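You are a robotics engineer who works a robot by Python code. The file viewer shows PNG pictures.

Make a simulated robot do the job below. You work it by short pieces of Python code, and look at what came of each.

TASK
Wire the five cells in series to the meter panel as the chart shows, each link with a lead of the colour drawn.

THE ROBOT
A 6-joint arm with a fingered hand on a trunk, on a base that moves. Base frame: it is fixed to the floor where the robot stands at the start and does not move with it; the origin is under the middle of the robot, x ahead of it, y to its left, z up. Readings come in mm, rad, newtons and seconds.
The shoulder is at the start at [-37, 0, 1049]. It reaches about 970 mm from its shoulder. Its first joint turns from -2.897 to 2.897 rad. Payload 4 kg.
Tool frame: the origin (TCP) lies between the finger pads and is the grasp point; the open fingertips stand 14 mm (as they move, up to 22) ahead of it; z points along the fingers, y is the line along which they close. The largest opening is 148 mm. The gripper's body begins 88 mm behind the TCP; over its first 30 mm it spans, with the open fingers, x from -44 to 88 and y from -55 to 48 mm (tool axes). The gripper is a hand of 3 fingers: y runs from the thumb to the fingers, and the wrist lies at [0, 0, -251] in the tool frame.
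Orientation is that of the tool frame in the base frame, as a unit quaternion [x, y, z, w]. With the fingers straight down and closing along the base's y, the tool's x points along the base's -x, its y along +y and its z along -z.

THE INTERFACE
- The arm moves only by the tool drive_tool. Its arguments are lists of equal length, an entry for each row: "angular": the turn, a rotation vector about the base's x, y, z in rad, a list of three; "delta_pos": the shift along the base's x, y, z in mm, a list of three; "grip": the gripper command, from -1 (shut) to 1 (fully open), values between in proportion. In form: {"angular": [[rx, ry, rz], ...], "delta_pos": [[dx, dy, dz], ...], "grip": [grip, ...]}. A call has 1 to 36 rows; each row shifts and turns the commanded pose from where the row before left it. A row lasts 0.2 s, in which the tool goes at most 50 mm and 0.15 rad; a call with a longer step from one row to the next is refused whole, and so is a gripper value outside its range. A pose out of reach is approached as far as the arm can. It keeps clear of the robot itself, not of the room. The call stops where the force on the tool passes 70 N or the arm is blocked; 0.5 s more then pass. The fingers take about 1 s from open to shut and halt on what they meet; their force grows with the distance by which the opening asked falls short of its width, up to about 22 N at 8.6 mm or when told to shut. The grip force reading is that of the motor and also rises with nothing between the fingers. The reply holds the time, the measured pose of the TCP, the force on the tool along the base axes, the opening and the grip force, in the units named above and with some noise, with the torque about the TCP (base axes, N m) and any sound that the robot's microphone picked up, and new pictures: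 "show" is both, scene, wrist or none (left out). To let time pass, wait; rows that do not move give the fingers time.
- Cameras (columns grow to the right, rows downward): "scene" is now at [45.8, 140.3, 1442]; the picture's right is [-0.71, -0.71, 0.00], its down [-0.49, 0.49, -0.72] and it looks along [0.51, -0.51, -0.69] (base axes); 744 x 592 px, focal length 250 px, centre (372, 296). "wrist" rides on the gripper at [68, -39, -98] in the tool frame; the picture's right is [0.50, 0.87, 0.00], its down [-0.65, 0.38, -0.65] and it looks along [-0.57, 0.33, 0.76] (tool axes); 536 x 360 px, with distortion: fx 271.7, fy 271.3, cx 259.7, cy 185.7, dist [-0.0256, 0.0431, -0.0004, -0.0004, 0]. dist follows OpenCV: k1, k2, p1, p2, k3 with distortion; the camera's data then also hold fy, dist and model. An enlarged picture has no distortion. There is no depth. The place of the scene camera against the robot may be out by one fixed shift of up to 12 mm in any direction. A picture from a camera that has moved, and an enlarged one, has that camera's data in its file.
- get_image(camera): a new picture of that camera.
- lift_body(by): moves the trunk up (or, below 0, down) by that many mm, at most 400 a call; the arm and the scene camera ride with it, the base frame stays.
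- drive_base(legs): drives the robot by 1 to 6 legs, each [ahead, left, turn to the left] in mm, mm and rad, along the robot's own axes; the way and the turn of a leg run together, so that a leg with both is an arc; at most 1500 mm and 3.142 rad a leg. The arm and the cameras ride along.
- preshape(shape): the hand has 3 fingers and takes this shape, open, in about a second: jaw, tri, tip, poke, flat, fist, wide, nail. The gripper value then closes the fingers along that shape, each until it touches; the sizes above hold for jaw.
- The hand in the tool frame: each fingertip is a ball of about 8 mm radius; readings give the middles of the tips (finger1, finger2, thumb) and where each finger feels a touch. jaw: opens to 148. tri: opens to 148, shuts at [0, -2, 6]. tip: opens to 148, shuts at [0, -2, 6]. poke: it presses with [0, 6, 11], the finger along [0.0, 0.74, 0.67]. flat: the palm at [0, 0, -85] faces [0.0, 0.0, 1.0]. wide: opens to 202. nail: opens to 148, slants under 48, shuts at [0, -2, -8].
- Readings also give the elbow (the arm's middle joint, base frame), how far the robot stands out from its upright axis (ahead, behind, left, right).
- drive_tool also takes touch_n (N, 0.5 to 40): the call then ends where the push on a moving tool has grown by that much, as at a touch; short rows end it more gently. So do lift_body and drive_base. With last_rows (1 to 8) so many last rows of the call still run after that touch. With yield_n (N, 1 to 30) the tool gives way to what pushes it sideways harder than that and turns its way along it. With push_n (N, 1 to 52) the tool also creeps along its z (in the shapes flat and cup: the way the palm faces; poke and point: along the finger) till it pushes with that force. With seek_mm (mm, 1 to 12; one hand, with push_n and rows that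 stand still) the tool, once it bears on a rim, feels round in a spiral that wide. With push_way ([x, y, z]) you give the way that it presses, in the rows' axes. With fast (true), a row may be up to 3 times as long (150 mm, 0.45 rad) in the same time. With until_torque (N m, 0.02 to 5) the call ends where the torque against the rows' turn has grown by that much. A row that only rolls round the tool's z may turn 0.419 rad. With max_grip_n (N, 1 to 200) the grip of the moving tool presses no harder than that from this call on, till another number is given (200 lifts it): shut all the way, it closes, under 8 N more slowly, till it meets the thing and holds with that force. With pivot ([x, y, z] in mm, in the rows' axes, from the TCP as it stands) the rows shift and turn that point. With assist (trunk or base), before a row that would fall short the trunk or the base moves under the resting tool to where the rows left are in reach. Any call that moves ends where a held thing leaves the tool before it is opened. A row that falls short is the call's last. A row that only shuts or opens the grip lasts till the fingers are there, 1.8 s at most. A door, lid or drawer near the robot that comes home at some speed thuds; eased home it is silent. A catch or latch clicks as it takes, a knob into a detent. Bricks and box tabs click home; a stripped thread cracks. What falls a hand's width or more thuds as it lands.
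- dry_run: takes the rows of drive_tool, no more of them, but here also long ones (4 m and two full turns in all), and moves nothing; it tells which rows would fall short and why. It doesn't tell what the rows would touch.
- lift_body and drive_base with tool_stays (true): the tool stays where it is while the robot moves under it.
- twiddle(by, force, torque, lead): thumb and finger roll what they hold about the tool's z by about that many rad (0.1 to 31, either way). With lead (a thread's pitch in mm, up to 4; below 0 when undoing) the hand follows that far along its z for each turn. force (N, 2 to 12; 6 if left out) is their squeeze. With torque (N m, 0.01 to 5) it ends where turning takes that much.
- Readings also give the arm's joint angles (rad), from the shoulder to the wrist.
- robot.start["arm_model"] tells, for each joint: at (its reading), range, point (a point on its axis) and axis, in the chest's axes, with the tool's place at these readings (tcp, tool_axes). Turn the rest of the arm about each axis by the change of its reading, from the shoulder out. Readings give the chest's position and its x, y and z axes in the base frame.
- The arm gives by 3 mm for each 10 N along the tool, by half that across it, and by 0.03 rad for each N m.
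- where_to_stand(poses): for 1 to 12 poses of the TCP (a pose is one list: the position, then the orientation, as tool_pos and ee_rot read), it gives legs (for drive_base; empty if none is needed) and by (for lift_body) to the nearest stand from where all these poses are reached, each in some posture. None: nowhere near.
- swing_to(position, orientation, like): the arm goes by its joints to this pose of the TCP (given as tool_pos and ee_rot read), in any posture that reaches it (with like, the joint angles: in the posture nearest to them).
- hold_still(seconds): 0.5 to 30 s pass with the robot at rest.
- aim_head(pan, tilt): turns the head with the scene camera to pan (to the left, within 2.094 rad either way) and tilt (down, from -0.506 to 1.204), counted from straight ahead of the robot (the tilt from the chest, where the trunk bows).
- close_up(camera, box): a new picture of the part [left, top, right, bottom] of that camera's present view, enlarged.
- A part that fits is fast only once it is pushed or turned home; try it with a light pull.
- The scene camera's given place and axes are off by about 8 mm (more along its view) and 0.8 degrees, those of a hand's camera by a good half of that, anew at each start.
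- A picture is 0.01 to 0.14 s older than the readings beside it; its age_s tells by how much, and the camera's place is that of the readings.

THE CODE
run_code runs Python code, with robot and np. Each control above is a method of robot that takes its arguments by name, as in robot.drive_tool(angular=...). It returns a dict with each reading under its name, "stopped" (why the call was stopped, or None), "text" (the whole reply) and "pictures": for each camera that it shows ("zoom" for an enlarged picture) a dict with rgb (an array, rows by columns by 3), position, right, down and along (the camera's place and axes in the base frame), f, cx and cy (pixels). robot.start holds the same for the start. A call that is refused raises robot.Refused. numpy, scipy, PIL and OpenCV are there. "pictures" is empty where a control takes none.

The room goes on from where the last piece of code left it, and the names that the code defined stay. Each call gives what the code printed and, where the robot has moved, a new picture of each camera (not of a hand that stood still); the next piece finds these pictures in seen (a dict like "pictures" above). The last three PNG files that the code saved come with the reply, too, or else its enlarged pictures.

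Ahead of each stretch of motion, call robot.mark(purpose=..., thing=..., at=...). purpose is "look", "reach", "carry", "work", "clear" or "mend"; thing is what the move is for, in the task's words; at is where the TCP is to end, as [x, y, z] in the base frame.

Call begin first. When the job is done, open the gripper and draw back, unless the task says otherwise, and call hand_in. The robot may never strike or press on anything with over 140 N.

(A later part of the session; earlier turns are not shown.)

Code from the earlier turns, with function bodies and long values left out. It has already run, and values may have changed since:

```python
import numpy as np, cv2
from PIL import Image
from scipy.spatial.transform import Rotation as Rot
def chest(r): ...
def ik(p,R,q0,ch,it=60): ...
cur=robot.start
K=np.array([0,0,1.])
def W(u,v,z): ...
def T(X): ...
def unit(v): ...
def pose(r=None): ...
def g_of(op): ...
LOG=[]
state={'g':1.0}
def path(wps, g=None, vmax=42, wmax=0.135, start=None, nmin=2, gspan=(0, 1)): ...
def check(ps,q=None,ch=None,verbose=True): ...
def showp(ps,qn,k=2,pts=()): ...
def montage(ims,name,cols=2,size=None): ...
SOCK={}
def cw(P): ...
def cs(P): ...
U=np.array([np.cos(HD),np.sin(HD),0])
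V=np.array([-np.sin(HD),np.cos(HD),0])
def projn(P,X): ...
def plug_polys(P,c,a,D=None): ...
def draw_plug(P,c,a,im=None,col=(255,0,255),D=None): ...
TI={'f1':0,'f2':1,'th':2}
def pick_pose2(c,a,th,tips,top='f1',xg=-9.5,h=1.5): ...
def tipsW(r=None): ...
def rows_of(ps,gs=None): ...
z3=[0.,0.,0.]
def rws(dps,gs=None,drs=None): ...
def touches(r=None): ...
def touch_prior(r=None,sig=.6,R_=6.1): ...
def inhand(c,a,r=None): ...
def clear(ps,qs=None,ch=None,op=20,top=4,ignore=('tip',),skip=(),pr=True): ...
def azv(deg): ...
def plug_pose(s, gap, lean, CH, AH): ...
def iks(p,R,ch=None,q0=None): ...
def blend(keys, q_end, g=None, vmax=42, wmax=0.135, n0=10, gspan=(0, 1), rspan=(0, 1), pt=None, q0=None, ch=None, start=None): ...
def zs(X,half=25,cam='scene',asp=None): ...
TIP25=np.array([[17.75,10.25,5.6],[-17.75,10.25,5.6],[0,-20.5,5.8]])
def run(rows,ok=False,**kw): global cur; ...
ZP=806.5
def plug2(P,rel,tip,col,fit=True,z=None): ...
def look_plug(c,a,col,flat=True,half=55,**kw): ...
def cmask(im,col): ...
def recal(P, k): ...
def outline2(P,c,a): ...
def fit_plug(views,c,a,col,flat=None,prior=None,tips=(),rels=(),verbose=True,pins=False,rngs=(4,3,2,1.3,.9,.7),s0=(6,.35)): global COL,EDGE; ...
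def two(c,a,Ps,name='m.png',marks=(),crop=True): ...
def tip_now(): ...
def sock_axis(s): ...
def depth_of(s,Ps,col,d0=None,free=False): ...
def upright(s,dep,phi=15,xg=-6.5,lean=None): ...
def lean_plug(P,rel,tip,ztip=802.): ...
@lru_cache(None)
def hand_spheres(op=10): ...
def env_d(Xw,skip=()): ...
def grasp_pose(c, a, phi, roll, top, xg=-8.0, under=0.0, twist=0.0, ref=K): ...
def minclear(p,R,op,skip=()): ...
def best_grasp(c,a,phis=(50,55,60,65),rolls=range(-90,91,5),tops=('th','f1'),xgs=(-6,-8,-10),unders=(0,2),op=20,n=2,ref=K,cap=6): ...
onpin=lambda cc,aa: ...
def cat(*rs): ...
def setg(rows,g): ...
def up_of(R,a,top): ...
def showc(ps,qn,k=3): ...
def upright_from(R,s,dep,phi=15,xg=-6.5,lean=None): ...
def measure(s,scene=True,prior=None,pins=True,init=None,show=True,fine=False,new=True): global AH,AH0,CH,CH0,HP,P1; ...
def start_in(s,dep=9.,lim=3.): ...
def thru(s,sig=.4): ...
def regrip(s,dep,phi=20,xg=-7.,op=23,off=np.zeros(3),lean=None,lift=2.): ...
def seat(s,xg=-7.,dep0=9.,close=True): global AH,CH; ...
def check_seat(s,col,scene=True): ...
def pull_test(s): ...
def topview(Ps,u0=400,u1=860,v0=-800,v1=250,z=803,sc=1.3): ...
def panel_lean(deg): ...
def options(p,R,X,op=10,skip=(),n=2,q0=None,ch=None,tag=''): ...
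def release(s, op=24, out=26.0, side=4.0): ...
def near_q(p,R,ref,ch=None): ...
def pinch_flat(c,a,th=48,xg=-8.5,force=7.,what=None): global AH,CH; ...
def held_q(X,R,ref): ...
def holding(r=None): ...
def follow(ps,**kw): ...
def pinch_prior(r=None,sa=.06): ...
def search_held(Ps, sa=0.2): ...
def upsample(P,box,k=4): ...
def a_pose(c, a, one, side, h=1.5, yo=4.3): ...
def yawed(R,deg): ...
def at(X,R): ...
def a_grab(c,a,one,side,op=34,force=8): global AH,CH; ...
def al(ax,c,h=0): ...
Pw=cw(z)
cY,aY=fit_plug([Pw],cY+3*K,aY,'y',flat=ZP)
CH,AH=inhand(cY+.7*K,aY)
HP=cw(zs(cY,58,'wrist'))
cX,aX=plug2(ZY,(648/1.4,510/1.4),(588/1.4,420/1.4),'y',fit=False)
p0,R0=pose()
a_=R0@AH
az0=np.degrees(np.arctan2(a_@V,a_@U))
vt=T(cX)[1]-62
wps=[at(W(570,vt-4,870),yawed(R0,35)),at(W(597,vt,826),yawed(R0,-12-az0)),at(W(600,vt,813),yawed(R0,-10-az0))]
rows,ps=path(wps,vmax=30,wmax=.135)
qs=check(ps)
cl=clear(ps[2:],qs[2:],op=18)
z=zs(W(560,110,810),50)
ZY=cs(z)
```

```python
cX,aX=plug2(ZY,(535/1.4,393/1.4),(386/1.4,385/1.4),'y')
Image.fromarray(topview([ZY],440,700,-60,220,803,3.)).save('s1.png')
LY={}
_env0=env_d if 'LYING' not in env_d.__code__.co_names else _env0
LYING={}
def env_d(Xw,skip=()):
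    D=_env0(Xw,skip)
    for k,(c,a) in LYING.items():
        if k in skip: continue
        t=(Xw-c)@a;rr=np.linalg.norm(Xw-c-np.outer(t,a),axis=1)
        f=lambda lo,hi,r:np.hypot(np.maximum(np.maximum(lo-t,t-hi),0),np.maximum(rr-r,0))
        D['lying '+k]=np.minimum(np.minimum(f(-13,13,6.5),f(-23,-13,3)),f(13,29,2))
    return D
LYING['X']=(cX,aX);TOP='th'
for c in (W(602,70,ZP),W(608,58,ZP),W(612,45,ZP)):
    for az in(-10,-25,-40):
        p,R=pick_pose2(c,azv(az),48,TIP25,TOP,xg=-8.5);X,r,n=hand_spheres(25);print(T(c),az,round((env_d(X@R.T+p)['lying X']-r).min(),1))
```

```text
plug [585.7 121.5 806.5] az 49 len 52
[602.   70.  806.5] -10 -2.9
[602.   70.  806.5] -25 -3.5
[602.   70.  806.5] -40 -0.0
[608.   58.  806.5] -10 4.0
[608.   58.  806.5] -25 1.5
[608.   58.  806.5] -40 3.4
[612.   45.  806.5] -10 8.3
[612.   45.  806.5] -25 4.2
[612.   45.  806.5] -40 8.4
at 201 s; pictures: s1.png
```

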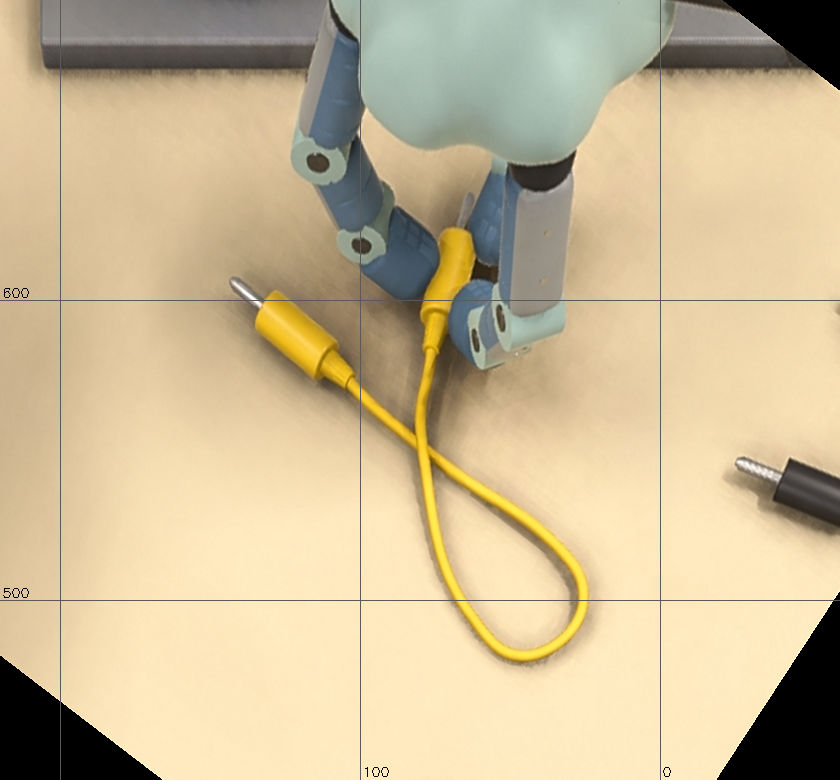

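```python
p0,R0=pose();cY,aY=p0+R0@CH,R0@AH;cY[2]=ZP;aY=unit([aY[0],aY[1],0]);print(T(cY),T(aY))
TOP='th';pp,Rp=pick_pose2(cY,aY,46,TIP25,TOP,xg=-8.5)
for q in iks(pp+30*K,Rp): print(np.round(q,2))
qe=near_q(pp+30*K,Rp,[-.2,.5,0,2.2,-2.4,.7,-.2])
q1=ik(p0+22*K,R0,cur['joint angles'],chest(cur))[0]
rows,ps,qn=blend([W(598,72,848)],qe,g=g_of(25),q0=q1,wmax=.135);showp(ps,qn);clear(ps,qn,op=28)
rows2,ps2=path([(pp+30*K,Rp)],start=(p0+22*K,R0));q=q1
for p,R in ps2:
    q,e=ik(p,R,q,chest(cur));print(np.round(q,2),round(e,4))
```

```text
[600.6  69.2 806.5] [ 1.  -0.2  0. ]
[-0.2  0.4  0.   2.2 -2.4  0.6 -0.3]
[-0.2  0.4  0.   2.2  0.8 -0.6  2.8]
0 [602.  67. 839.] z [-0.    0.01 -1.  ] q [-0.03  0.56  0.    1.59  0.    0.81 -2.28]
2 [602.  68. 841.] z [ 0.05 -0.13 -0.99] q [-0.1   0.55  0.    1.62 -0.22  0.79 -2.09]
4 [601.  70. 843.] z [ 0.18 -0.31 -0.93] q [-0.21  0.53  0.    1.71 -0.61  0.75 -1.78]
6 [600.  71. 845.] z [ 0.34 -0.4  -0.85] q [-0.28  0.51  0.    1.83 -0.99  0.71 -1.47]
8 [599.  72. 847.] z [ 0.5  -0.4  -0.77] q [-0.31  0.49  0.    1.96 -1.37  0.67 -1.16]
10 [598.  72. 848.] z [ 0.61 -0.32 -0.72] q [-0.3   0.46  0.    2.09 -1.76  0.63 -0.84]
12 [596.  71. 849.] z [ 0.69 -0.21 -0.69] q [-0.25  0.43  0.    2.19 -2.14  0.6  -0.53]
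14 [595.  70. 849.] z [ 0.71 -0.13 -0.69] q [-0.21  0.41  0.    2.23 -2.37  0.57 -0.35]
clear [('lying X', (19, 'fin', 9)), ('table', (29, 'fin', 8)), ('cell2', (40, 'fin', 0)), ('tray', (54, 'fin', 0))]
[-0.   0.6  0.   1.6  0.   0.8 -2.3] 0.0
[-0.   0.5  0.   1.6 -0.   0.8 -2.3] 0.0
[-0.1  0.5  0.   1.7 -0.1  0.7 -2.2] 0.0
[-0.1  0.5  0.   1.8 -0.2  0.6 -2.1] 0.0002
[-0.1  0.4  0.   1.9 -0.5  0.4 -2. ] 0.0
[-0.1  0.4  0.   1.9 -0.8  0.3 -1.7] 0.0
[-0.2  0.4  0.   2.  -1.2  0.3 -1.3] 0.0
[-0.2  0.4  0.   2.1 -1.7  0.3 -0.9] 0.0001
[-0.2  0.4  0.   2.2 -2.1  0.4 -0.6] 0.0
[-0.2  0.4  0.   2.2 -2.3  0.5 -0.4] 0.0
[-0.2  0.4  0.   2.2 -2.4  0.6 -0.3] 0.0
at 201 s; pictures: none, as the robot has not moved
```

```python
robot.mark(purpose='clear',thing='yellow plug, laid on the bench',at=[float(x) for x in p0+22*K])
run(rws([-1.5*K,-.5*K],[state['g'],g_of(30)]),ok=True)
robot.mark(purpose='reach',thing='yellow plug for cell 1 plus',at=[float(x) for x in pp])
run(cat(rws([4*K,9*K,11*K]),setg(rows,g_of(26))))
cY,aY,Pw=look_plug(cY,aY,'y',half=70,rngs=(8,6,4,3,2,1.3,.9,.7),s0=(12,.35))
z=zs(W(560,90,810),40);Image.fromarray(cv2.resize(z['rgb'],None,fx=1.2,fy=1.2,interpolation=cv2.INTER_CUBIC)).save('s3.png');ZY=cs(z)
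```

```text
t 201.8 | uvz [601.4  68.1 816.1] F [-1.  -0.   0.6] w 30.4 gf 0.0 q [-0.04, 0.6, 0.0, 1.59, -0.01, 0.78, -2.26] 
    stops so far 1
t 205.5 | uvz [594.6  72.4 851.3] F [-0.3  0.3  0. ] w 24.8 gf 0.1 q [-0.22, 0.41, 0.0, 2.23, -2.33, 0.57, -0.37] 
    stops so far 1
fit c [600.2  71.2 806.5] a [ 0.938 -0.346 -0.004] n [43] cost 1.3 tipsd 0.67 pins
at 206 s; pictures: scene, wrist, m.png, s3.png
```

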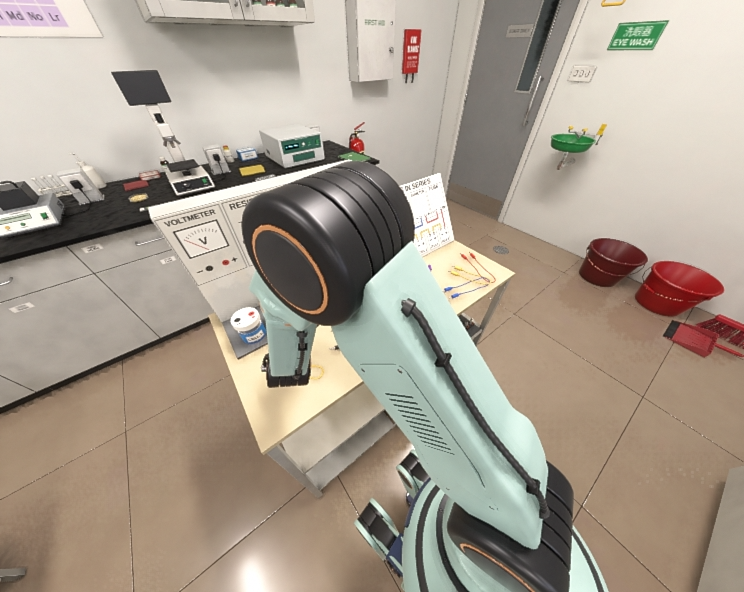

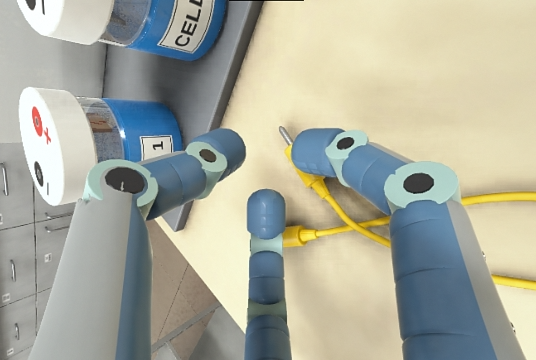

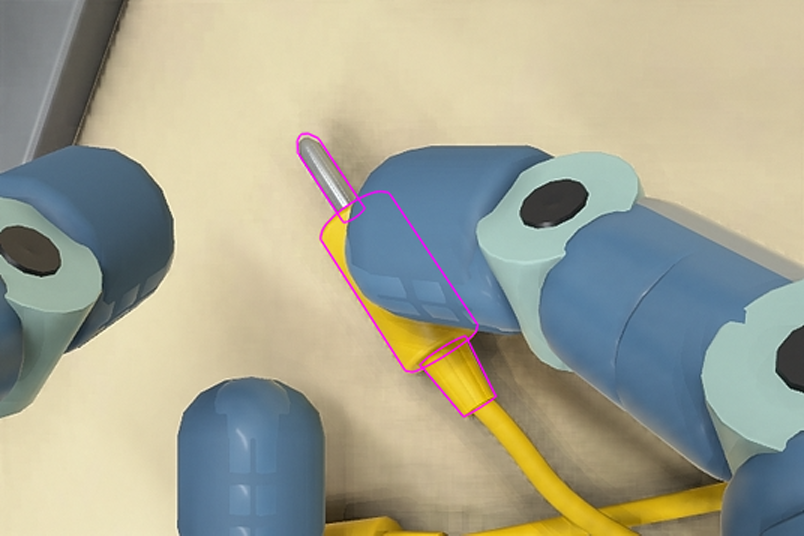

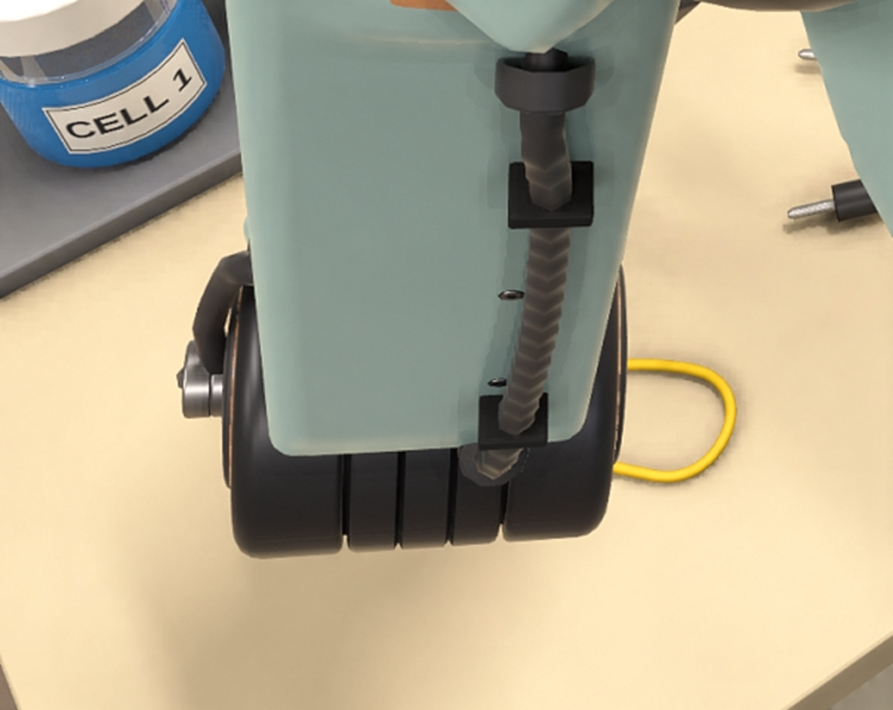

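```python
z=zs(cX,70,'wrist');Px=cw(z);cX,aX=fit_plug([Px],cX,aX,'y',flat=ZP,rngs=(8,6,4,3,2,1.3,.9,.7),s0=(12,.35));LYING['X']=(cX,aX)
montage([draw_plug(Px,cX,aX)],'m.png',1)
for th in(44,46,48):
    for dz in(0,6,12):
        p,R=pick_pose2(cY,yawed(np.eye(3),dz)@aY,th,TIP25,TOP,xg=-8.5);X,r,n=hand_spheres(25);d=env_d(X@R.T+p)['lying X']-r;print(th,dz,round(d.min(),1),X[np.argmin(d)].round())
```

```text
fit c [585.6 120.1 806.5] a [ 0.651  0.759 -0.002] n [39] cost 2.5 tipsd 0.62 pins 
44 0 -3.3 [-28.  16. -12.]
44 6 -4.4 [-28.  16. -12.]
44 12 -3.7 [-28.  16. -12.]
46 0 -3.9 [-28.  16. -12.]
46 6 -5.0 [-28.  16. -12.]
46 12 -4.1 [-28.  16. -12.]
48 0 -4.5 [-28.  16. -12.]
48 6 -5.6 [-28.  16. -12.]
48 12 -4.5 [-28.  16. -12.]
at 206 s; pictures: m.png
```

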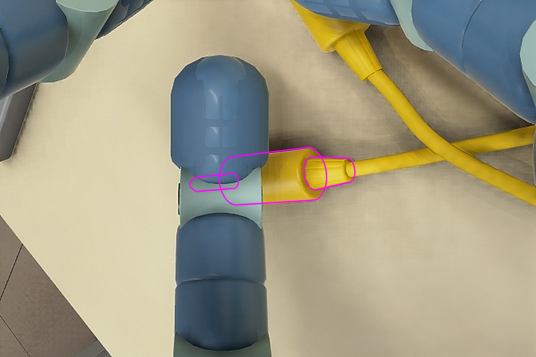

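```python
COL='y';pinch_flat(cY,aY,th=47,xg=-8.5,force=8);print(cur['fingertips'],cur['touch'])
c,a=measure(None,scene=False,prior=pinch_prior())
```

```text
Traceback (most recent call last):
  File "code133", line 1, in <module>
    COL='y';pinch_flat(cY,aY,th=47,xg=-8.5,force=8);print(cur['fingertips'],cur['touch'])
            ~~~~~~~~~~^^^^^^^^^^^^^^^^^^^^^^^^^^^^^
  File "code90", line 6, in pinch_flat
    run(rows_of([(p0,R0)]+[(pp+h*K,Rp) for h in hs]));touches()
    ~~~^^^^^^^^^^^^^^^^^^^^^^^^^^^^^^^^^^^^^^^^^^^^^^
  File "code41", line 7, in run
    r=robot.drive_tool(**{k:v[i:i+36] for k,v in rows.items()},**kw)
Refused: row 1 steps farther than a row can; nothing moved
at 206 s; pictures: scene, wrist
```

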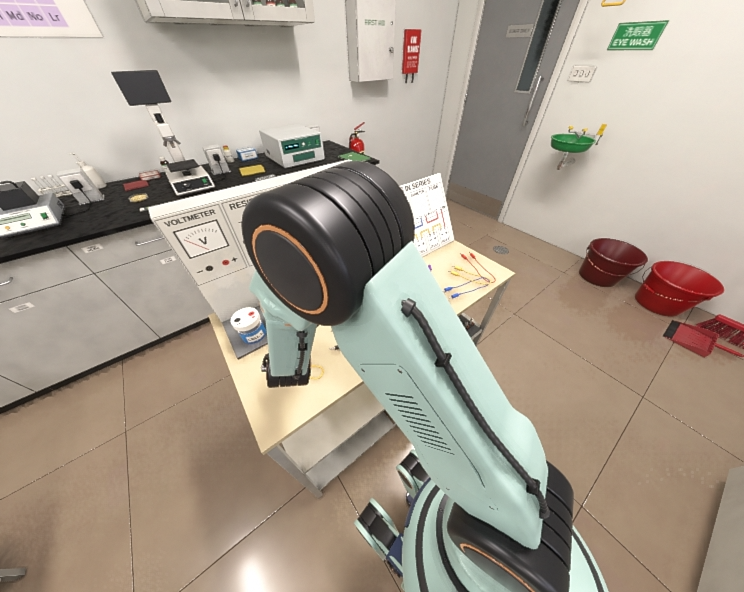

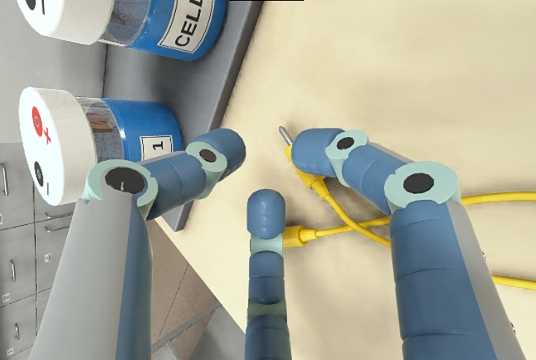

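```python
def slerp(R0,R1,f): return Rot.from_rotvec(Rot.from_matrix(R1@R0.T).as_rotvec()*f).as_matrix()@R0
def pinch_flat(c,a,th=48,xg=-8.5,force=8.,what=None):
    global CH,AH
    pp,Rp=pick_pose2(c,a,th,TIP25,TOP,xg=xg);p0,R0=pose();h0=(p0-pp)[2]
    hs=[h for h in(14,9,5,1.5,-1.2,-3,-4,-4) if h<h0-2]
    n=int(np.ceil(max(Rot.from_matrix(Rp@R0.T).magnitude()/.11,np.linalg.norm(pp+hs[0]*K-p0)/14)))
    first=[(p0+(pp+hs[0]*K-p0)*i/n,slerp(R0,Rp,i/n)) for i in range(n)]
    run(rows_of(first+[(pp+h*K,Rp) for h in hs]));touches()
    Fz=cur['force'][2];dz=float(np.clip(2.2+(6.5-Fz)*.35,1,4.5))
    run(rws([-.55*dz*K,-.45*dz*K,-.2*K,z3],[g_of(18),g_of(13),g_of(9),-1]),max_grip_n=force,ok=True);touches()
    CH,AH=inhand(c+.7*K,a)
COL='y';pinch_flat(cY,aY,th=47,xg=-8.5,force=8);print(cur['fingertips'],cur['touch'])
c,a=measure(None,scene=False,prior=pinch_prior())
```

```text
t 207.8 | uvz [594.7  73.  818.7] F [ 0.4 -3.8 15.5] w 24.0 gf 0.2 q [-0.27, 0.52, 0.0, 2.17, -2.16, 0.68, -0.33] 
    stops so far 1
   tipsW [array([586.6,  56.4, 808.2]), array([602.4,  88.6, 813.4]), array([611.5,  66.4, 829.6])] touchW [array([584.4,  53.7, 799.2]), array([584. , 114.4, 811. ]), None]
t 210.0 | uvz [594.6  72.7 815.6] F [ 0.  -0.1  4.6] w 14.2 gf 8.3 q [-0.27, 0.54, 0.0, 2.17, -2.16, 0.69, -0.33] 
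    stops so far 1
   tipsW [array([590.5,  62.4, 809.8]), array([600.9,  81.7, 814.6]), array([602.5,  70. , 821.2])] touchW [array([593. ,  66.3, 807.1]), array([600.4,  76.8, 812.7]), array([602.6,  72.3, 815.4])]
[[11.1, 4.5, 3.7], [-10.6, -1.2, 2.8], [-0.2, -9.8, 2.4]] [[6.6, 5.8, 6.2], [-5.8, -0.6, 5.0], [-2.3, -5.0, 5.8]]
fit c [600.4  69.8 808.8] a [ 0.883 -0.468 -0.025] n [37] cost 3.0 tipsd 1.78 pins [(-0.0, 2.5)]
in hand c [0.77 0.7  9.37] a [ 0.14 -0.65  0.75] phi 41.7 az -78
    touch x -4.9 r 6.8 ang -96
    touch x -3.3 r 7.3 ang 67
    touch x 0.6 r 7.4 ang 35
at 210 s; pictures: scene, wrist, m.png
```

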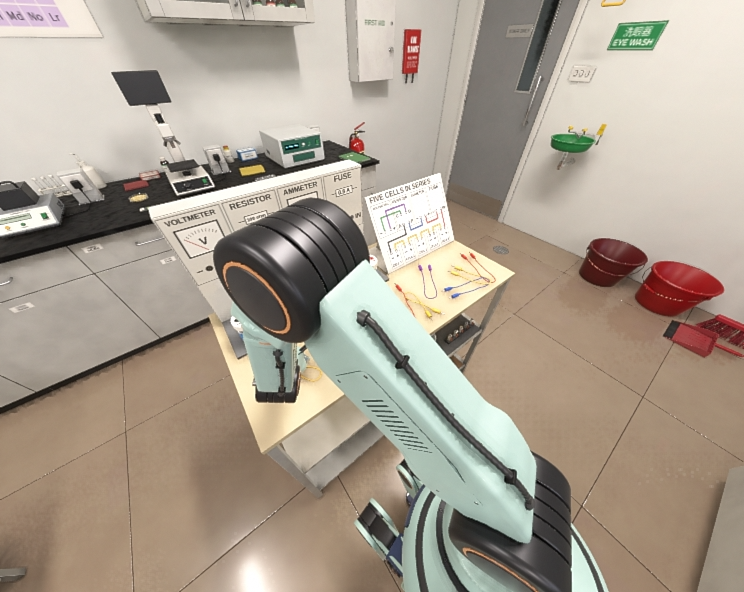

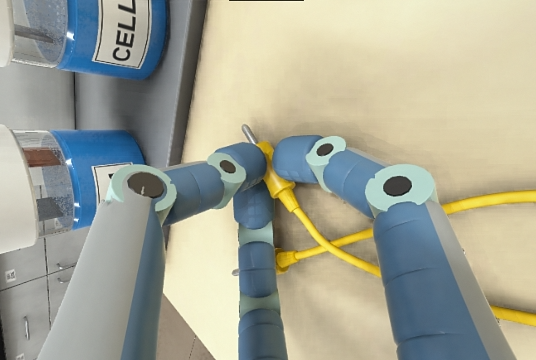

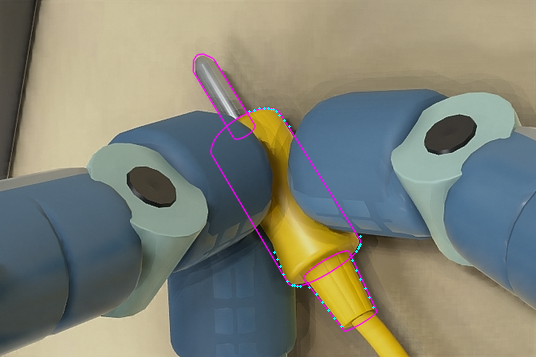

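```python
robot.mark(purpose='carry',thing='yellow plug to cell 1 plus',at=[float(x) for x in SOCK['c1+']+45*K])
run(rws([2*K,3*K,4*K,5*K,6*K]),ok=True);touches();print(cur['fingertips'],cur['touch'])
c,a=measure(None,scene=False,prior=pinch_prior(sa=.12))
```

```text
t 211.5 | uvz [593.9  72.5 833.6] F [ 0.3 -0.1 -0.2] w 10.5 gf 8.0 q [-0.28, 0.49, 0.0, 2.18, -2.11, 0.68, -0.39] 
    stops so far 1
   tipsW [array([591. ,  62.1, 826.4]), array([600. ,  81.5, 831.2]), array([600.4,  70. , 836.3])] touchW [array([592.1,  67.1, 825. ]), array([598.6,  77.5, 827.8]), None]
[[10.8, 4.8, 5.5], [-10.5, 0.0, 3.6], [0.2, -6.7, 3.3]] [[5.7, 6.2, 5.9], [-6.3, 2.5, 5.9], None]
fit c [600.1  70.7 823.2] a [ 0.917 -0.379 -0.125] n [35] cost 2.1 tipsd 1.00 pins [(-0.0, 3.5)]
in hand c [-0.41  3.32 11.75] a [ 0.05 -0.58  0.82] phi 35.3 az -85
    touch x -6.2 r 6.5 ang -77
    touch x -4.6 r 7.0 ang 58
at 212 s; pictures: scene, wrist, m.png
```

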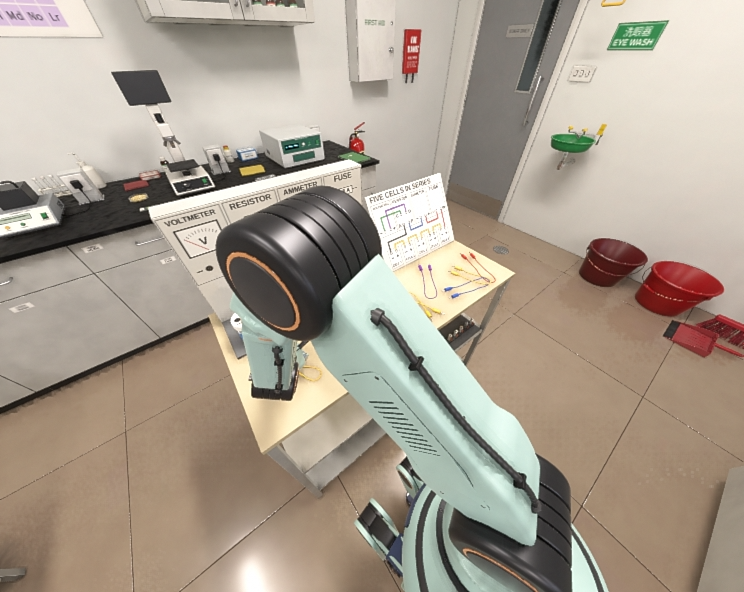

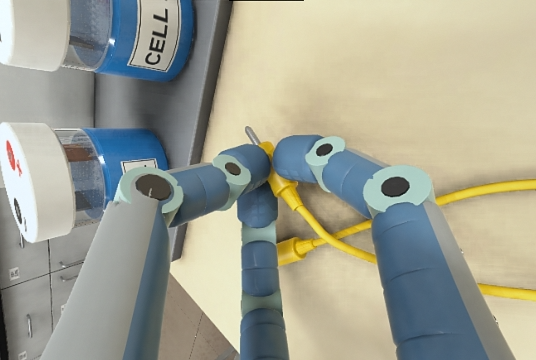

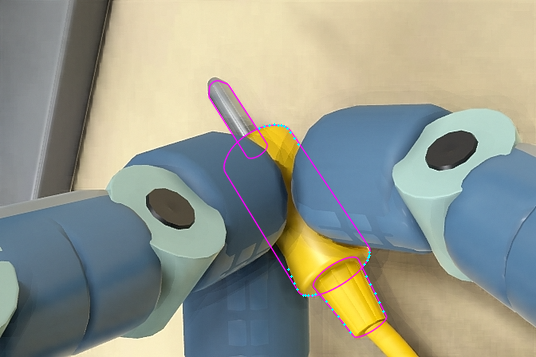

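```python
p0,R0=pose();HP=cw(zs(p0+R0@CH,58,'wrist'));c,a=fit_plug([HP],p0+R0@CH,R0@AH,'y',pins=True)
montage([cv2.resize(draw_plug(HP,c,a),None,fx=1.5,fy=1.5,interpolation=cv2.INTER_CUBIC)],'m.png',1)
```

```text
fit c [600.4  71.  822.6] a [ 0.912 -0.398 -0.098] n [36] cost 1.8 tipsd 1.25 pins [(-0.0, 3.5)]
at 212 s; pictures: m.png
```

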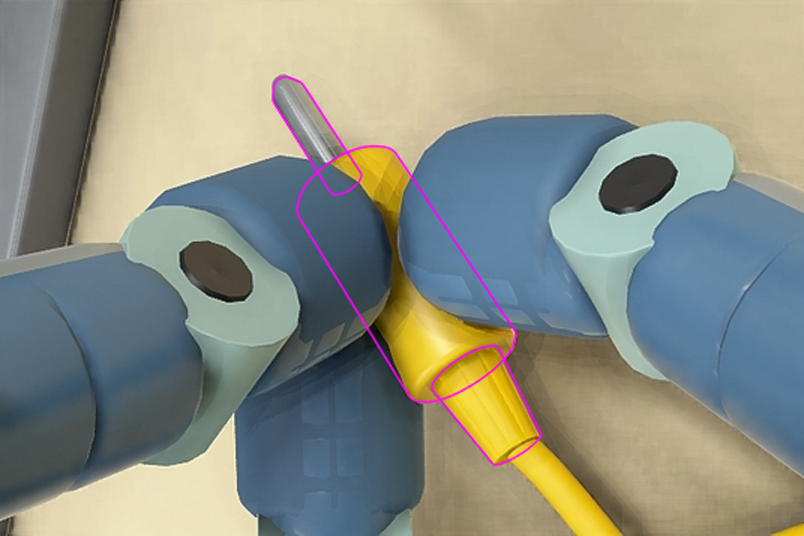

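```python
CH,AH=inhand(c,a);p0,R0=pose();az0=np.degrees(np.arctan2(a@V,a@U))
R1=yawed(R0,-6-az0)
wps=[at(W(612,73,829),yawed(R0,3)),at(W(655,79,830),R1),at(W(683,81,824),R1),at(W(684,81,820),R1)]
rows,ps=path(wps,vmax=20,wmax=.1);qs=check(ps);cl=clear(ps[1:],qs[1:],op=12,skip=('X',))
pp,Rp=pick_pose2(W(684,81,816.5),azv(-6),47,TIP25,TOP,xg=-8.5);print(minclear(pp,Rp,25,skip=('X',)));clear([(pp,Rp)],op=25,skip=('X',))
robot.mark(purpose='mend',thing='yellow plug, rested on the tray edge for a better pinch',at=[float(x) for x in wps[-1][0]])
if cl[0][1][0]>3: follow(ps);touches();print(cur['fingertips'],cur['touch']);c,a=measure(None,scene=False,prior=pinch_prior(sa=.12))
```

```text
rows 7 err 0.0001 step 0.17 qend [-0.12  0.55  0.    2.   -2.62  0.46 -0.3 ] min [-0.28  0.47  0.    2.   -2.62  0.45 -0.4 ] max [-0.12  0.55  0.    2.18 -2.11  0.68 -0.29] min|q6| 0.45
clear [('tray', (3, 'tip', 6)), ('table', (18, 'fin', 6)), ('cell2', (22, 'tip', 6)), ('cell1', (24, 'tip', 6))]
(-0.6, 'tray', 'tip')
clear [('tray', (-1, 'tip', 0)), ('table', (15, 'fin', 0)), ('cell2', (19, 'tip', 0)), ('cell1', (20, 'tip', 0))]
at 212 s; pictures: none, as the robot has not moved
```

```python
follow(ps);touches();print(cur['fingertips'],cur['touch']);c,a=measure(None,scene=False,prior=pinch_prior(sa=.12))
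```

```text
t 213.3 | uvz [680.8  83.7 833.4] F [-0.7  0.1  0.2] w 11.0 gf 8.8 q [-0.12, 0.56, 0.0, 1.98, -2.58, 0.45, -0.33] 
    stops so far 1
   tipsW [array([681.2,  72.8, 826.2]), array([684. ,  93.8, 830.2]), array([687.7,  83.2, 836.1])] touchW [array([680.7,  77.8, 825.3]), array([684.8,  89.9, 828.2]), None]
[[10.8, 4.8, 5.5], [-10.3, 0.5, 4.2], [0.2, -6.7, 3.3]] [[5.8, 5.9, 5.6], [-6.4, 1.3, 6.2], None]
fit c [687.6  82.5 821.9] a [ 0.991 -0.107 -0.078] n [34] cost 6.2 tipsd 1.36 pins [None]
in hand c [ 0.78  3.86 12.82] a [ 0.06 -0.61  0.79] phi 38.0 az -84
    touch x -6.6 r 6.1 ang -58
    touch x -4.1 r 9.2 ang 53
at 213 s; pictures: scene, wrist, m.png
```

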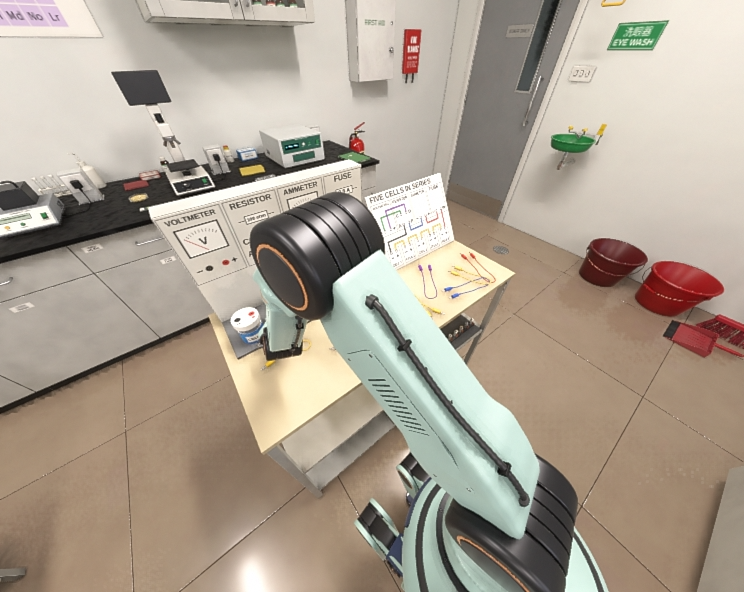

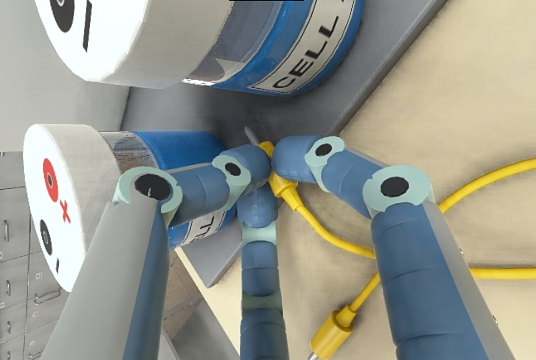

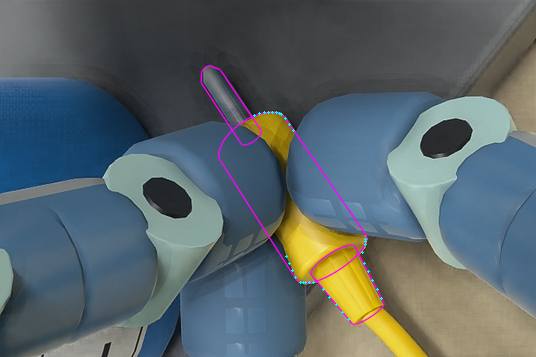

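```python
d=W(684.5,82.5,816.3)-c
run(rws([d*.5,d*.4,d*.1]),ok=True)
run(rws([z3],[g_of(25)]),ok=True);touches()
HP=cw(zs(W(684.5,82.5,816.5),62,'wrist'));cY,aY=fit_plug([HP],W(684.5,82.5,816.5),azv(-8),'y',pins=True,prior=lambda c,a:np.array([(c[2]-816.5+5*a[2])/.4,a[2]/.1]))
im=draw_plug(HP,cY,aY)
for z_ in(810,800):
    q=projn(HP,np.array([W(678,v,z_) for v in(40,60,80,100,130)]));cv2.polylines(im,[q.astype(np.int32)],False,(0,255,255),1)
montage([cv2.resize(im,None,fx=1.6,fy=1.6,interpolation=cv2.INTER_CUBIC)],'m.png',1)
```

```text
t 214.2 | uvz [676.8  81.3 826.9] F [-0.3  0.8  5.1] w 10.9 gf 7.9 q [-0.12, 0.56, 0.0, 2.0, -2.61, 0.47, -0.3] 
    stops so far 1
t 216.3 | uvz [677.8  83.1 829.6] F [0.4 0.1 2.1] w 24.4 gf 0.1 q [-0.12, 0.56, 0.0, 2.0, -2.6, 0.47, -0.3] 
    stops so far 1
   tipsW [array([675.1,  65.7, 820. ]), array([676.6, 100. , 820.6]), array([695.6,  82.2, 840.4])] touchW [array([679.6,  70. , 810.7]), array([680.3,  99.1, 811.7]), None]
fit c [684.8  82.4 816.5] a [ 0.995 -0.096  0.016] n [73] cost 6.4 tipsd 1.36 pins [None]
at 216 s; pictures: scene, wrist, m.png
```

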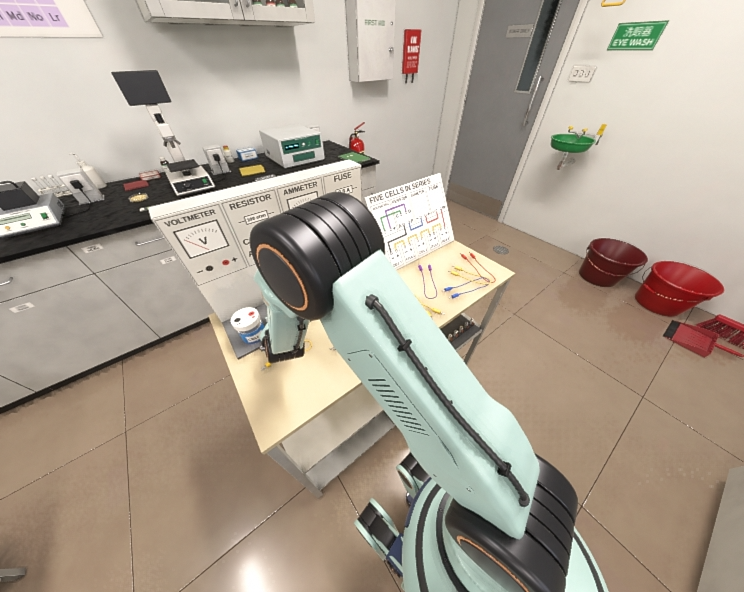

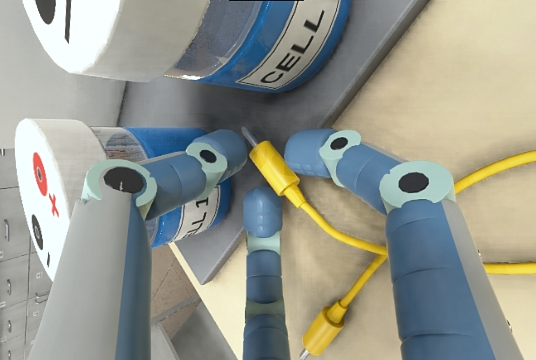

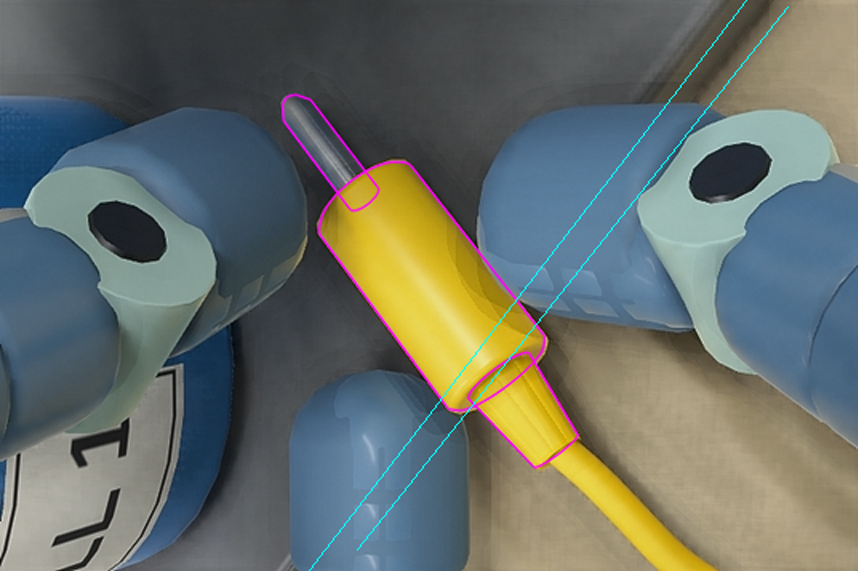

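```python
run(rws([-1.5*aY-1.5*K,-1*aY-1.8*K]),ok=True);touches()
Fz=cur['force'][2];dz=float(np.clip(2.2+(6.5-Fz)*.35,1,3.5))
run(rws([-.55*dz*K,-.45*dz*K,-.2*K,z3],[g_of(18),g_of(13),g_of(9),-1]),max_grip_n=8,ok=True);touches();print(cur['fingertips'],cur['touch'])
CH,AH=inhand(cY+.5*K,aY);c,a=measure(None,scene=False,prior=pinch_prior(sa=.1))
```

```text
t 217.2 | uvz [671.7  81.6 825.5] F [-3.5  0.5  7.3] w 24.5 gf 0.0 q [-0.13, 0.56, 0.0, 2.01, -2.63, 0.48, -0.28] 
    stops so far 1
   tipsW [array([667.6,  61.7, 810.4]), array([670. ,  97.2, 815.5]), array([689.4,  80.7, 836.3])] touchW [None, array([679.6,  96. , 811.6]), None]
t 218.6 | uvz [670.3  83.  822.5] F [-5.6 -0.   6.6] w 21.0 gf 8.1 q [-0.13, 0.57, 0.0, 2.01, -2.63, 0.49, -0.28] 
    stops so far 1
   tipsW [array([668.1,  71.2, 814.1]), array([668.9,  95.4, 816.1]), array([683.4,  82.6, 830.4])] touchW [array([672.1,  75.6, 815.3]), array([674.8,  91.1, 813.3]), array([683.8,  82.2, 824.3])]
[[11.9, 7.4, 4.4], [-12.3, 6.0, 2.9], [-0.1, -14.6, 4.4]] [[7.3, 3.9, 6.4], [-8.3, 4.0, 9.3], [0.2, -10.4, 8.8]]
fit c [683.9  81.7 816.7] a [ 0.984 -0.121  0.132] n [47] cost 4.9 tipsd 2.19 pins [None]
in hand c [ 0.74 -4.86 13.99] a [ 0.08 -0.76  0.64] phi 49.9 az -84
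    touch x -11.0 r 7.5 ang -85
    touch x -10.5 r 8.5 ang 108
    touch x 0.8 r 7.6 ang 9
at 219 s; pictures: scene, wrist, m.png
```

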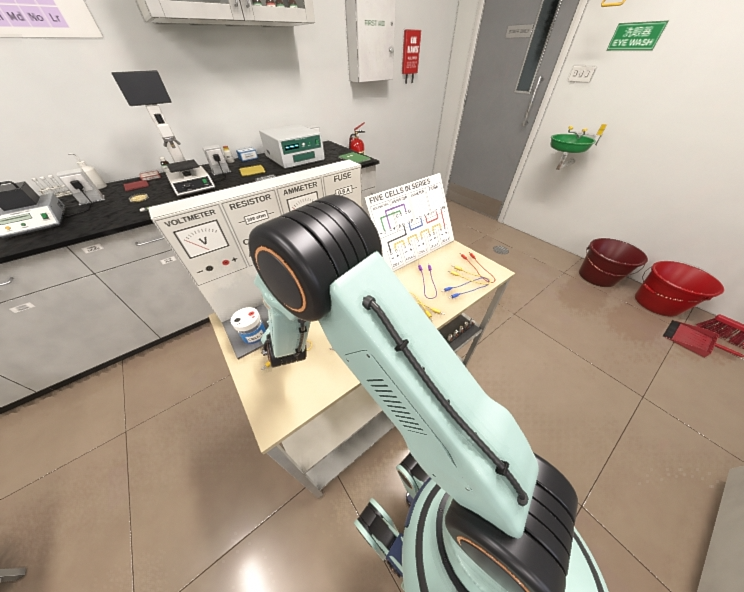

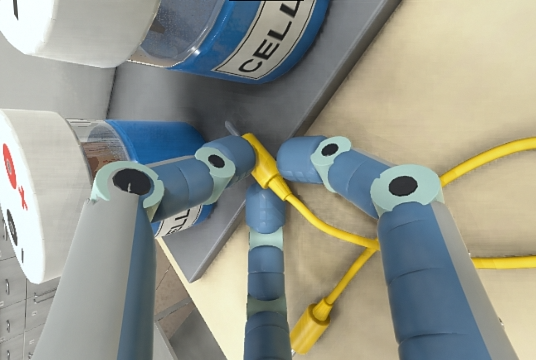

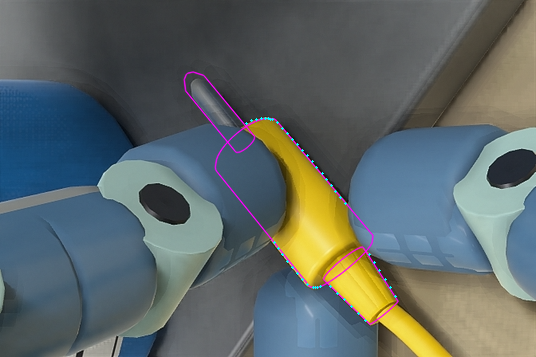

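```python
robot.mark(purpose='carry',thing='yellow plug to cell 1 plus',at=[float(x) for x in SOCK['c1+']+45*K])
run(rws([2*K-1.5*aY,3*K-1*aY,4*K-1*aY,6*K-2*aY,8*K-3*aY]),ok=True);touches();print(cur['fingertips'],cur['touch'])
CH,AH=inhand(cY+.5*K,aY,LOG[-2])
def refit(prior=None,phis=range(15,56,5)):
    # scan the pivot angle about the pinch line, then fit
    global HP,CH,AH
    p,R=pose();HP=cw(zs(p+R@(CH+5*AH),58,'wrist'));m=cmask(HP['rgb'],COL).astype(float);i=TI[TOP];tw=tipsW();sx=unit(tw[(i+1)%3]-tw[(i+2)%3]);best=[]
    c0,a0=p+R@CH,R@AH;pv=c0-7*a0
    for d in range(-30,31,3):
        a=Rot.from_rotvec(sx*np.radians(d)).apply(a0);up=np.cross(sx,a)
        for du in(-2,0,2):
            for dx in(-2,0,2):
                c=pv+(7+dx)*a+du*up;M=np.zeros(m.shape,np.uint8)
                for pl in plug_polys(HP,c,a)[:2]: cv2.fillPoly(M,[pl.astype(np.int32)],1)
                best.append(((M*m).sum()/m.sum(),d,du,dx,c,a))
    b=max(best,key=lambda x:x[0]);print(b[:4]);CH,AH=inhand(b[4],b[5])
    return measure(None,scene=False,prior=prior,new=False)
c,a=measure(None,scene=False,prior=touch_prior(sig=1.))
```

```text
t 220.1 | uvz [667.2  80.6 843.2] F [ 0.3  0.3 -0.3] w 20.1 gf 7.5 q [-0.13, 0.51, 0.0, 2.04, -2.59, 0.46, -0.32] 
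    stops so far 1
   tipsW [array([664.5,  70. , 835.6]), array([666.5,  92.9, 838. ]), array([678.4,  80.5, 851.5])] touchW [array([667.2,  74.1, 839. ]), array([668. ,  86.2, 839. ]), array([677. ,  79.7, 845.3])]
[[10.7, 7.1, 3.5], [-12.3, 4.6, 2.6], [-0.4, -13.7, 2.7]] [[6.5, 2.9, 3.1], [-5.7, 2.7, 3.2], [0.4, -8.2, 5.9]]
fit c [678.6  80.4 838.1] a [ 0.978 -0.011 -0.211] n [38] cost 3.3 tipsd 0.98 pins [None]
in hand c [-0.32 -3.89 11.88] a [-0.03 -0.5   0.86] phi 30.2 az -94
    touch x -11.2 r 6.6 ang -106
    touch x -10.6 r 5.9 ang 100
    touch x -3.0 r 6.8 ang -8
at 220 s; pictures: scene, wrist, m.png
```

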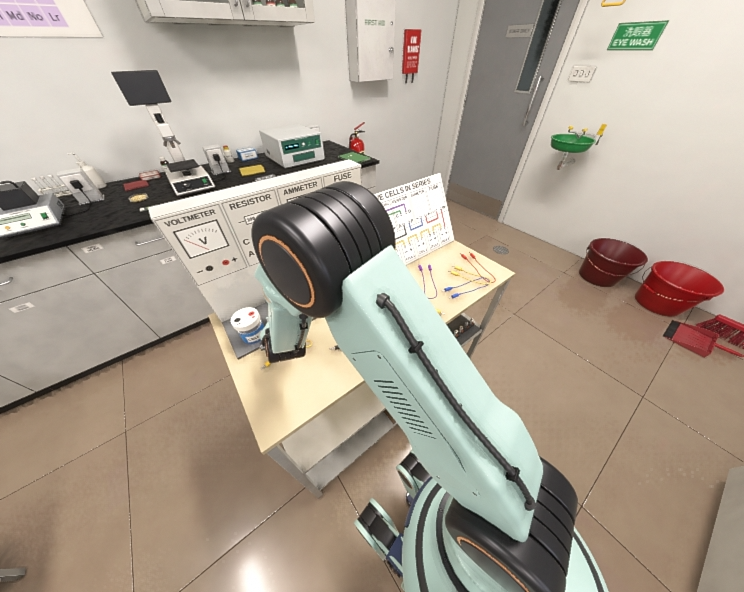

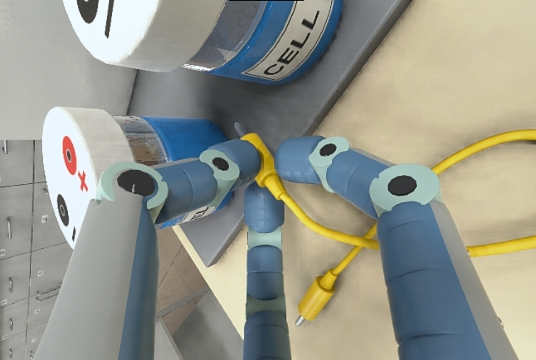

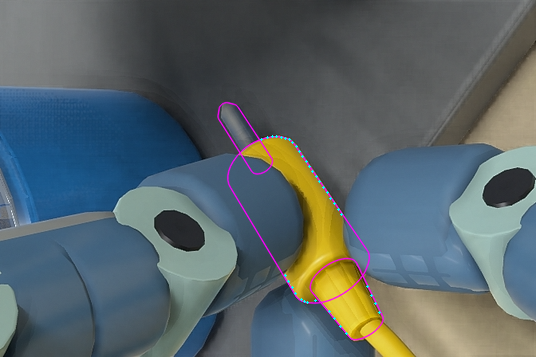

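```python
LYING.clear();S='c1+'
for az in(-95,-110,-125):
    p,R=plug_pose(S,8,azv(az),CH,AH);options(p,R,SOCK[S]+8*K,op=18,n=2,tag='%d'%az)
p,R=plug_pose(S,9,azv(-110),CH,AH);qe=near_q(p,R,[.2,.7,0,1.2,-2.3,-1,1.3])
rows,ps,qn=blend([W(660,82,880),W(668,95,940),W(710,112,957)],qe,pt=CH,vmax=30,wmax=.13,rspan=(.05,.9));showc(ps,qn,2);clear(ps,qn,op=18)
```

```text
-95 [ 0.12  0.76  0.    0.96 -2.56 -1.25  1.54] sight (15, 'tip') [('cell1', (27, 'tip', 0)), ('plug c2+', (37, 'fin', 0))]
-95 [ 0.12  0.76  0.    0.96  0.58  1.25 -1.6 ] sight (15, 'tip') [('cell1', (27, 'tip', 0)), ('plug c2+', (37, 'fin', 0))]
-110 [ 0.1   0.65  0.    1.17 -2.54 -1.02  1.72] sight (13, 'tip') [('cell1', (27, 'tip', 0)), ('cell2', (39, 'fin', 0))]
-110 [ 0.1   0.65  0.    1.17  0.6   1.02 -1.42] sight (13, 'tip') [('cell1', (27, 'tip', 0)), ('cell2', (39, 'fin', 0))]
-125 [ 0.08  0.56  0.    1.33 -2.55 -0.82  1.94] sight (10, 'tip') [('cell1', (27, 'tip', 0)), ('cell2', (43, 'fin', 0))]
-125 [ 0.08  0.56  0.    1.33  0.59  0.82 -1.2 ] sight (10, 'tip') [('cell1', (27, 'tip', 0)), ('cell2', (43, 'fin', 0))]
0 [679.  80. 838.] [ 0.98 -0.01 -0.21] [-0.13  0.51  0.    2.04 -2.59  0.46 -0.32]
2 [669.  81. 855.] [ 0.97 -0.06 -0.25] [-0.12  0.45  0.    2.06 -2.59  0.37 -0.2 ]
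4 [663.  81. 870.] [ 0.93 -0.13 -0.34] [-0.09  0.39  0.    2.04 -2.58  0.22  0.01]
6 [662.  82. 884.] [ 0.88 -0.2  -0.44] [-0.06  0.35  0.    2.   -2.58  0.07  0.21]
8 [662.  84. 902.] [ 0.8  -0.24 -0.54] [-0.03  0.32  0.    1.95 -2.57 -0.08  0.42]
10 [664.  88. 919.] [ 0.71 -0.25 -0.66] [-0.    0.31  0.    1.89 -2.56 -0.24  0.64]
12 [667.  92. 935.] [ 0.59 -0.24 -0.77] [ 0.03  0.31  0.    1.8  -2.56 -0.4   0.86]
14 [673.  97. 945.] [ 0.45 -0.2  -0.87] [ 0.05  0.35  0.    1.7  -2.55 -0.56  1.08]
16 [688. 104. 953.] [ 0.29 -0.14 -0.95] [ 0.08  0.42  0.    1.54 -2.55 -0.73  1.31]
18 [705. 111. 957.] [ 0.12 -0.06 -0.99] [ 0.1   0.51  0.    1.37 -2.54 -0.9   1.56]
20 [724. 115. 947.] [ 0. -0. -1.] [ 0.11  0.62  0.    1.2  -2.54 -1.02  1.72]
21 [728. 116. 938.] [ 0.  0. -1.] [ 0.1   0.64  0.    1.17 -2.54 -1.02  1.72]
pin clearance [(25, 'cell2'), (27, 'cell1'), (27, 'tray')]
clear [('tray', (17, 'tip', 0)), ('cell2', (27, 'fin', 0)), ('cell1', (28, 'tip', 21)), ('table', (30, 'fin', 0))]
at 220 s; pictures: none, as the robot has not moved
```

```python
follow(ps);touches();print(cur['fingertips'],cur['touch'])
c,a=measure(S,prior=touch_prior(sig=1.))
z=zs(W(700,130,900),45);Image.fromarray(cv2.resize(z['rgb'],None,fx=1.3,fy=1.3,interpolation=cv2.INTER_CUBIC)).save('s3.png');ZY=cs(z)
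```

```text
t 224.8 | uvz [725.9 113.4 950.4] F [ 0.4 -0.7  0.2] w 13.6 gf 8.3 q [0.1, 0.64, 0.0, 1.18, -2.53, -1.02, 1.71] 
    stops so far 1
   tipsW [array([718.8, 124.6, 950.1]), array([738.2, 115. , 948.6]), array([722. , 106.3, 939.9])] touchW [array([722.7, 120.4, 947.8]), array([731.6, 117.6, 947.4]), array([724.2, 111.4, 940.8])]
[[10.9, 6.2, 4.4], [-10.8, 4.6, 4.4], [0.5, -12.3, 5.0]] [[5.6, 3.1, 5.0], [-3.7, 3.7, 5.5], [0.5, -7.0, 7.0]]
fit c [727.4 117.  937.4] a [ 0.042 -0.199 -0.979] n [22, 6] cost 5.0 tipsd 1.62 pins [(-0.0, 1.0), (-0.0, 0.8)]
in hand c [-0.4  -3.29 13.17] a [-0.15 -0.64  0.76] phi 40.8 az -103
    touch x -11.1 r 4.4 ang -95
    touch x -9.8 r 4.8 ang 85
    touch x -2.4 r 6.8 ang -14
tip - socket [ 0.2 -5.2  9.1] tilt 11.7
crop at 166 102
at 225 s; pictures: scene, wrist, m.png, s3.png
```

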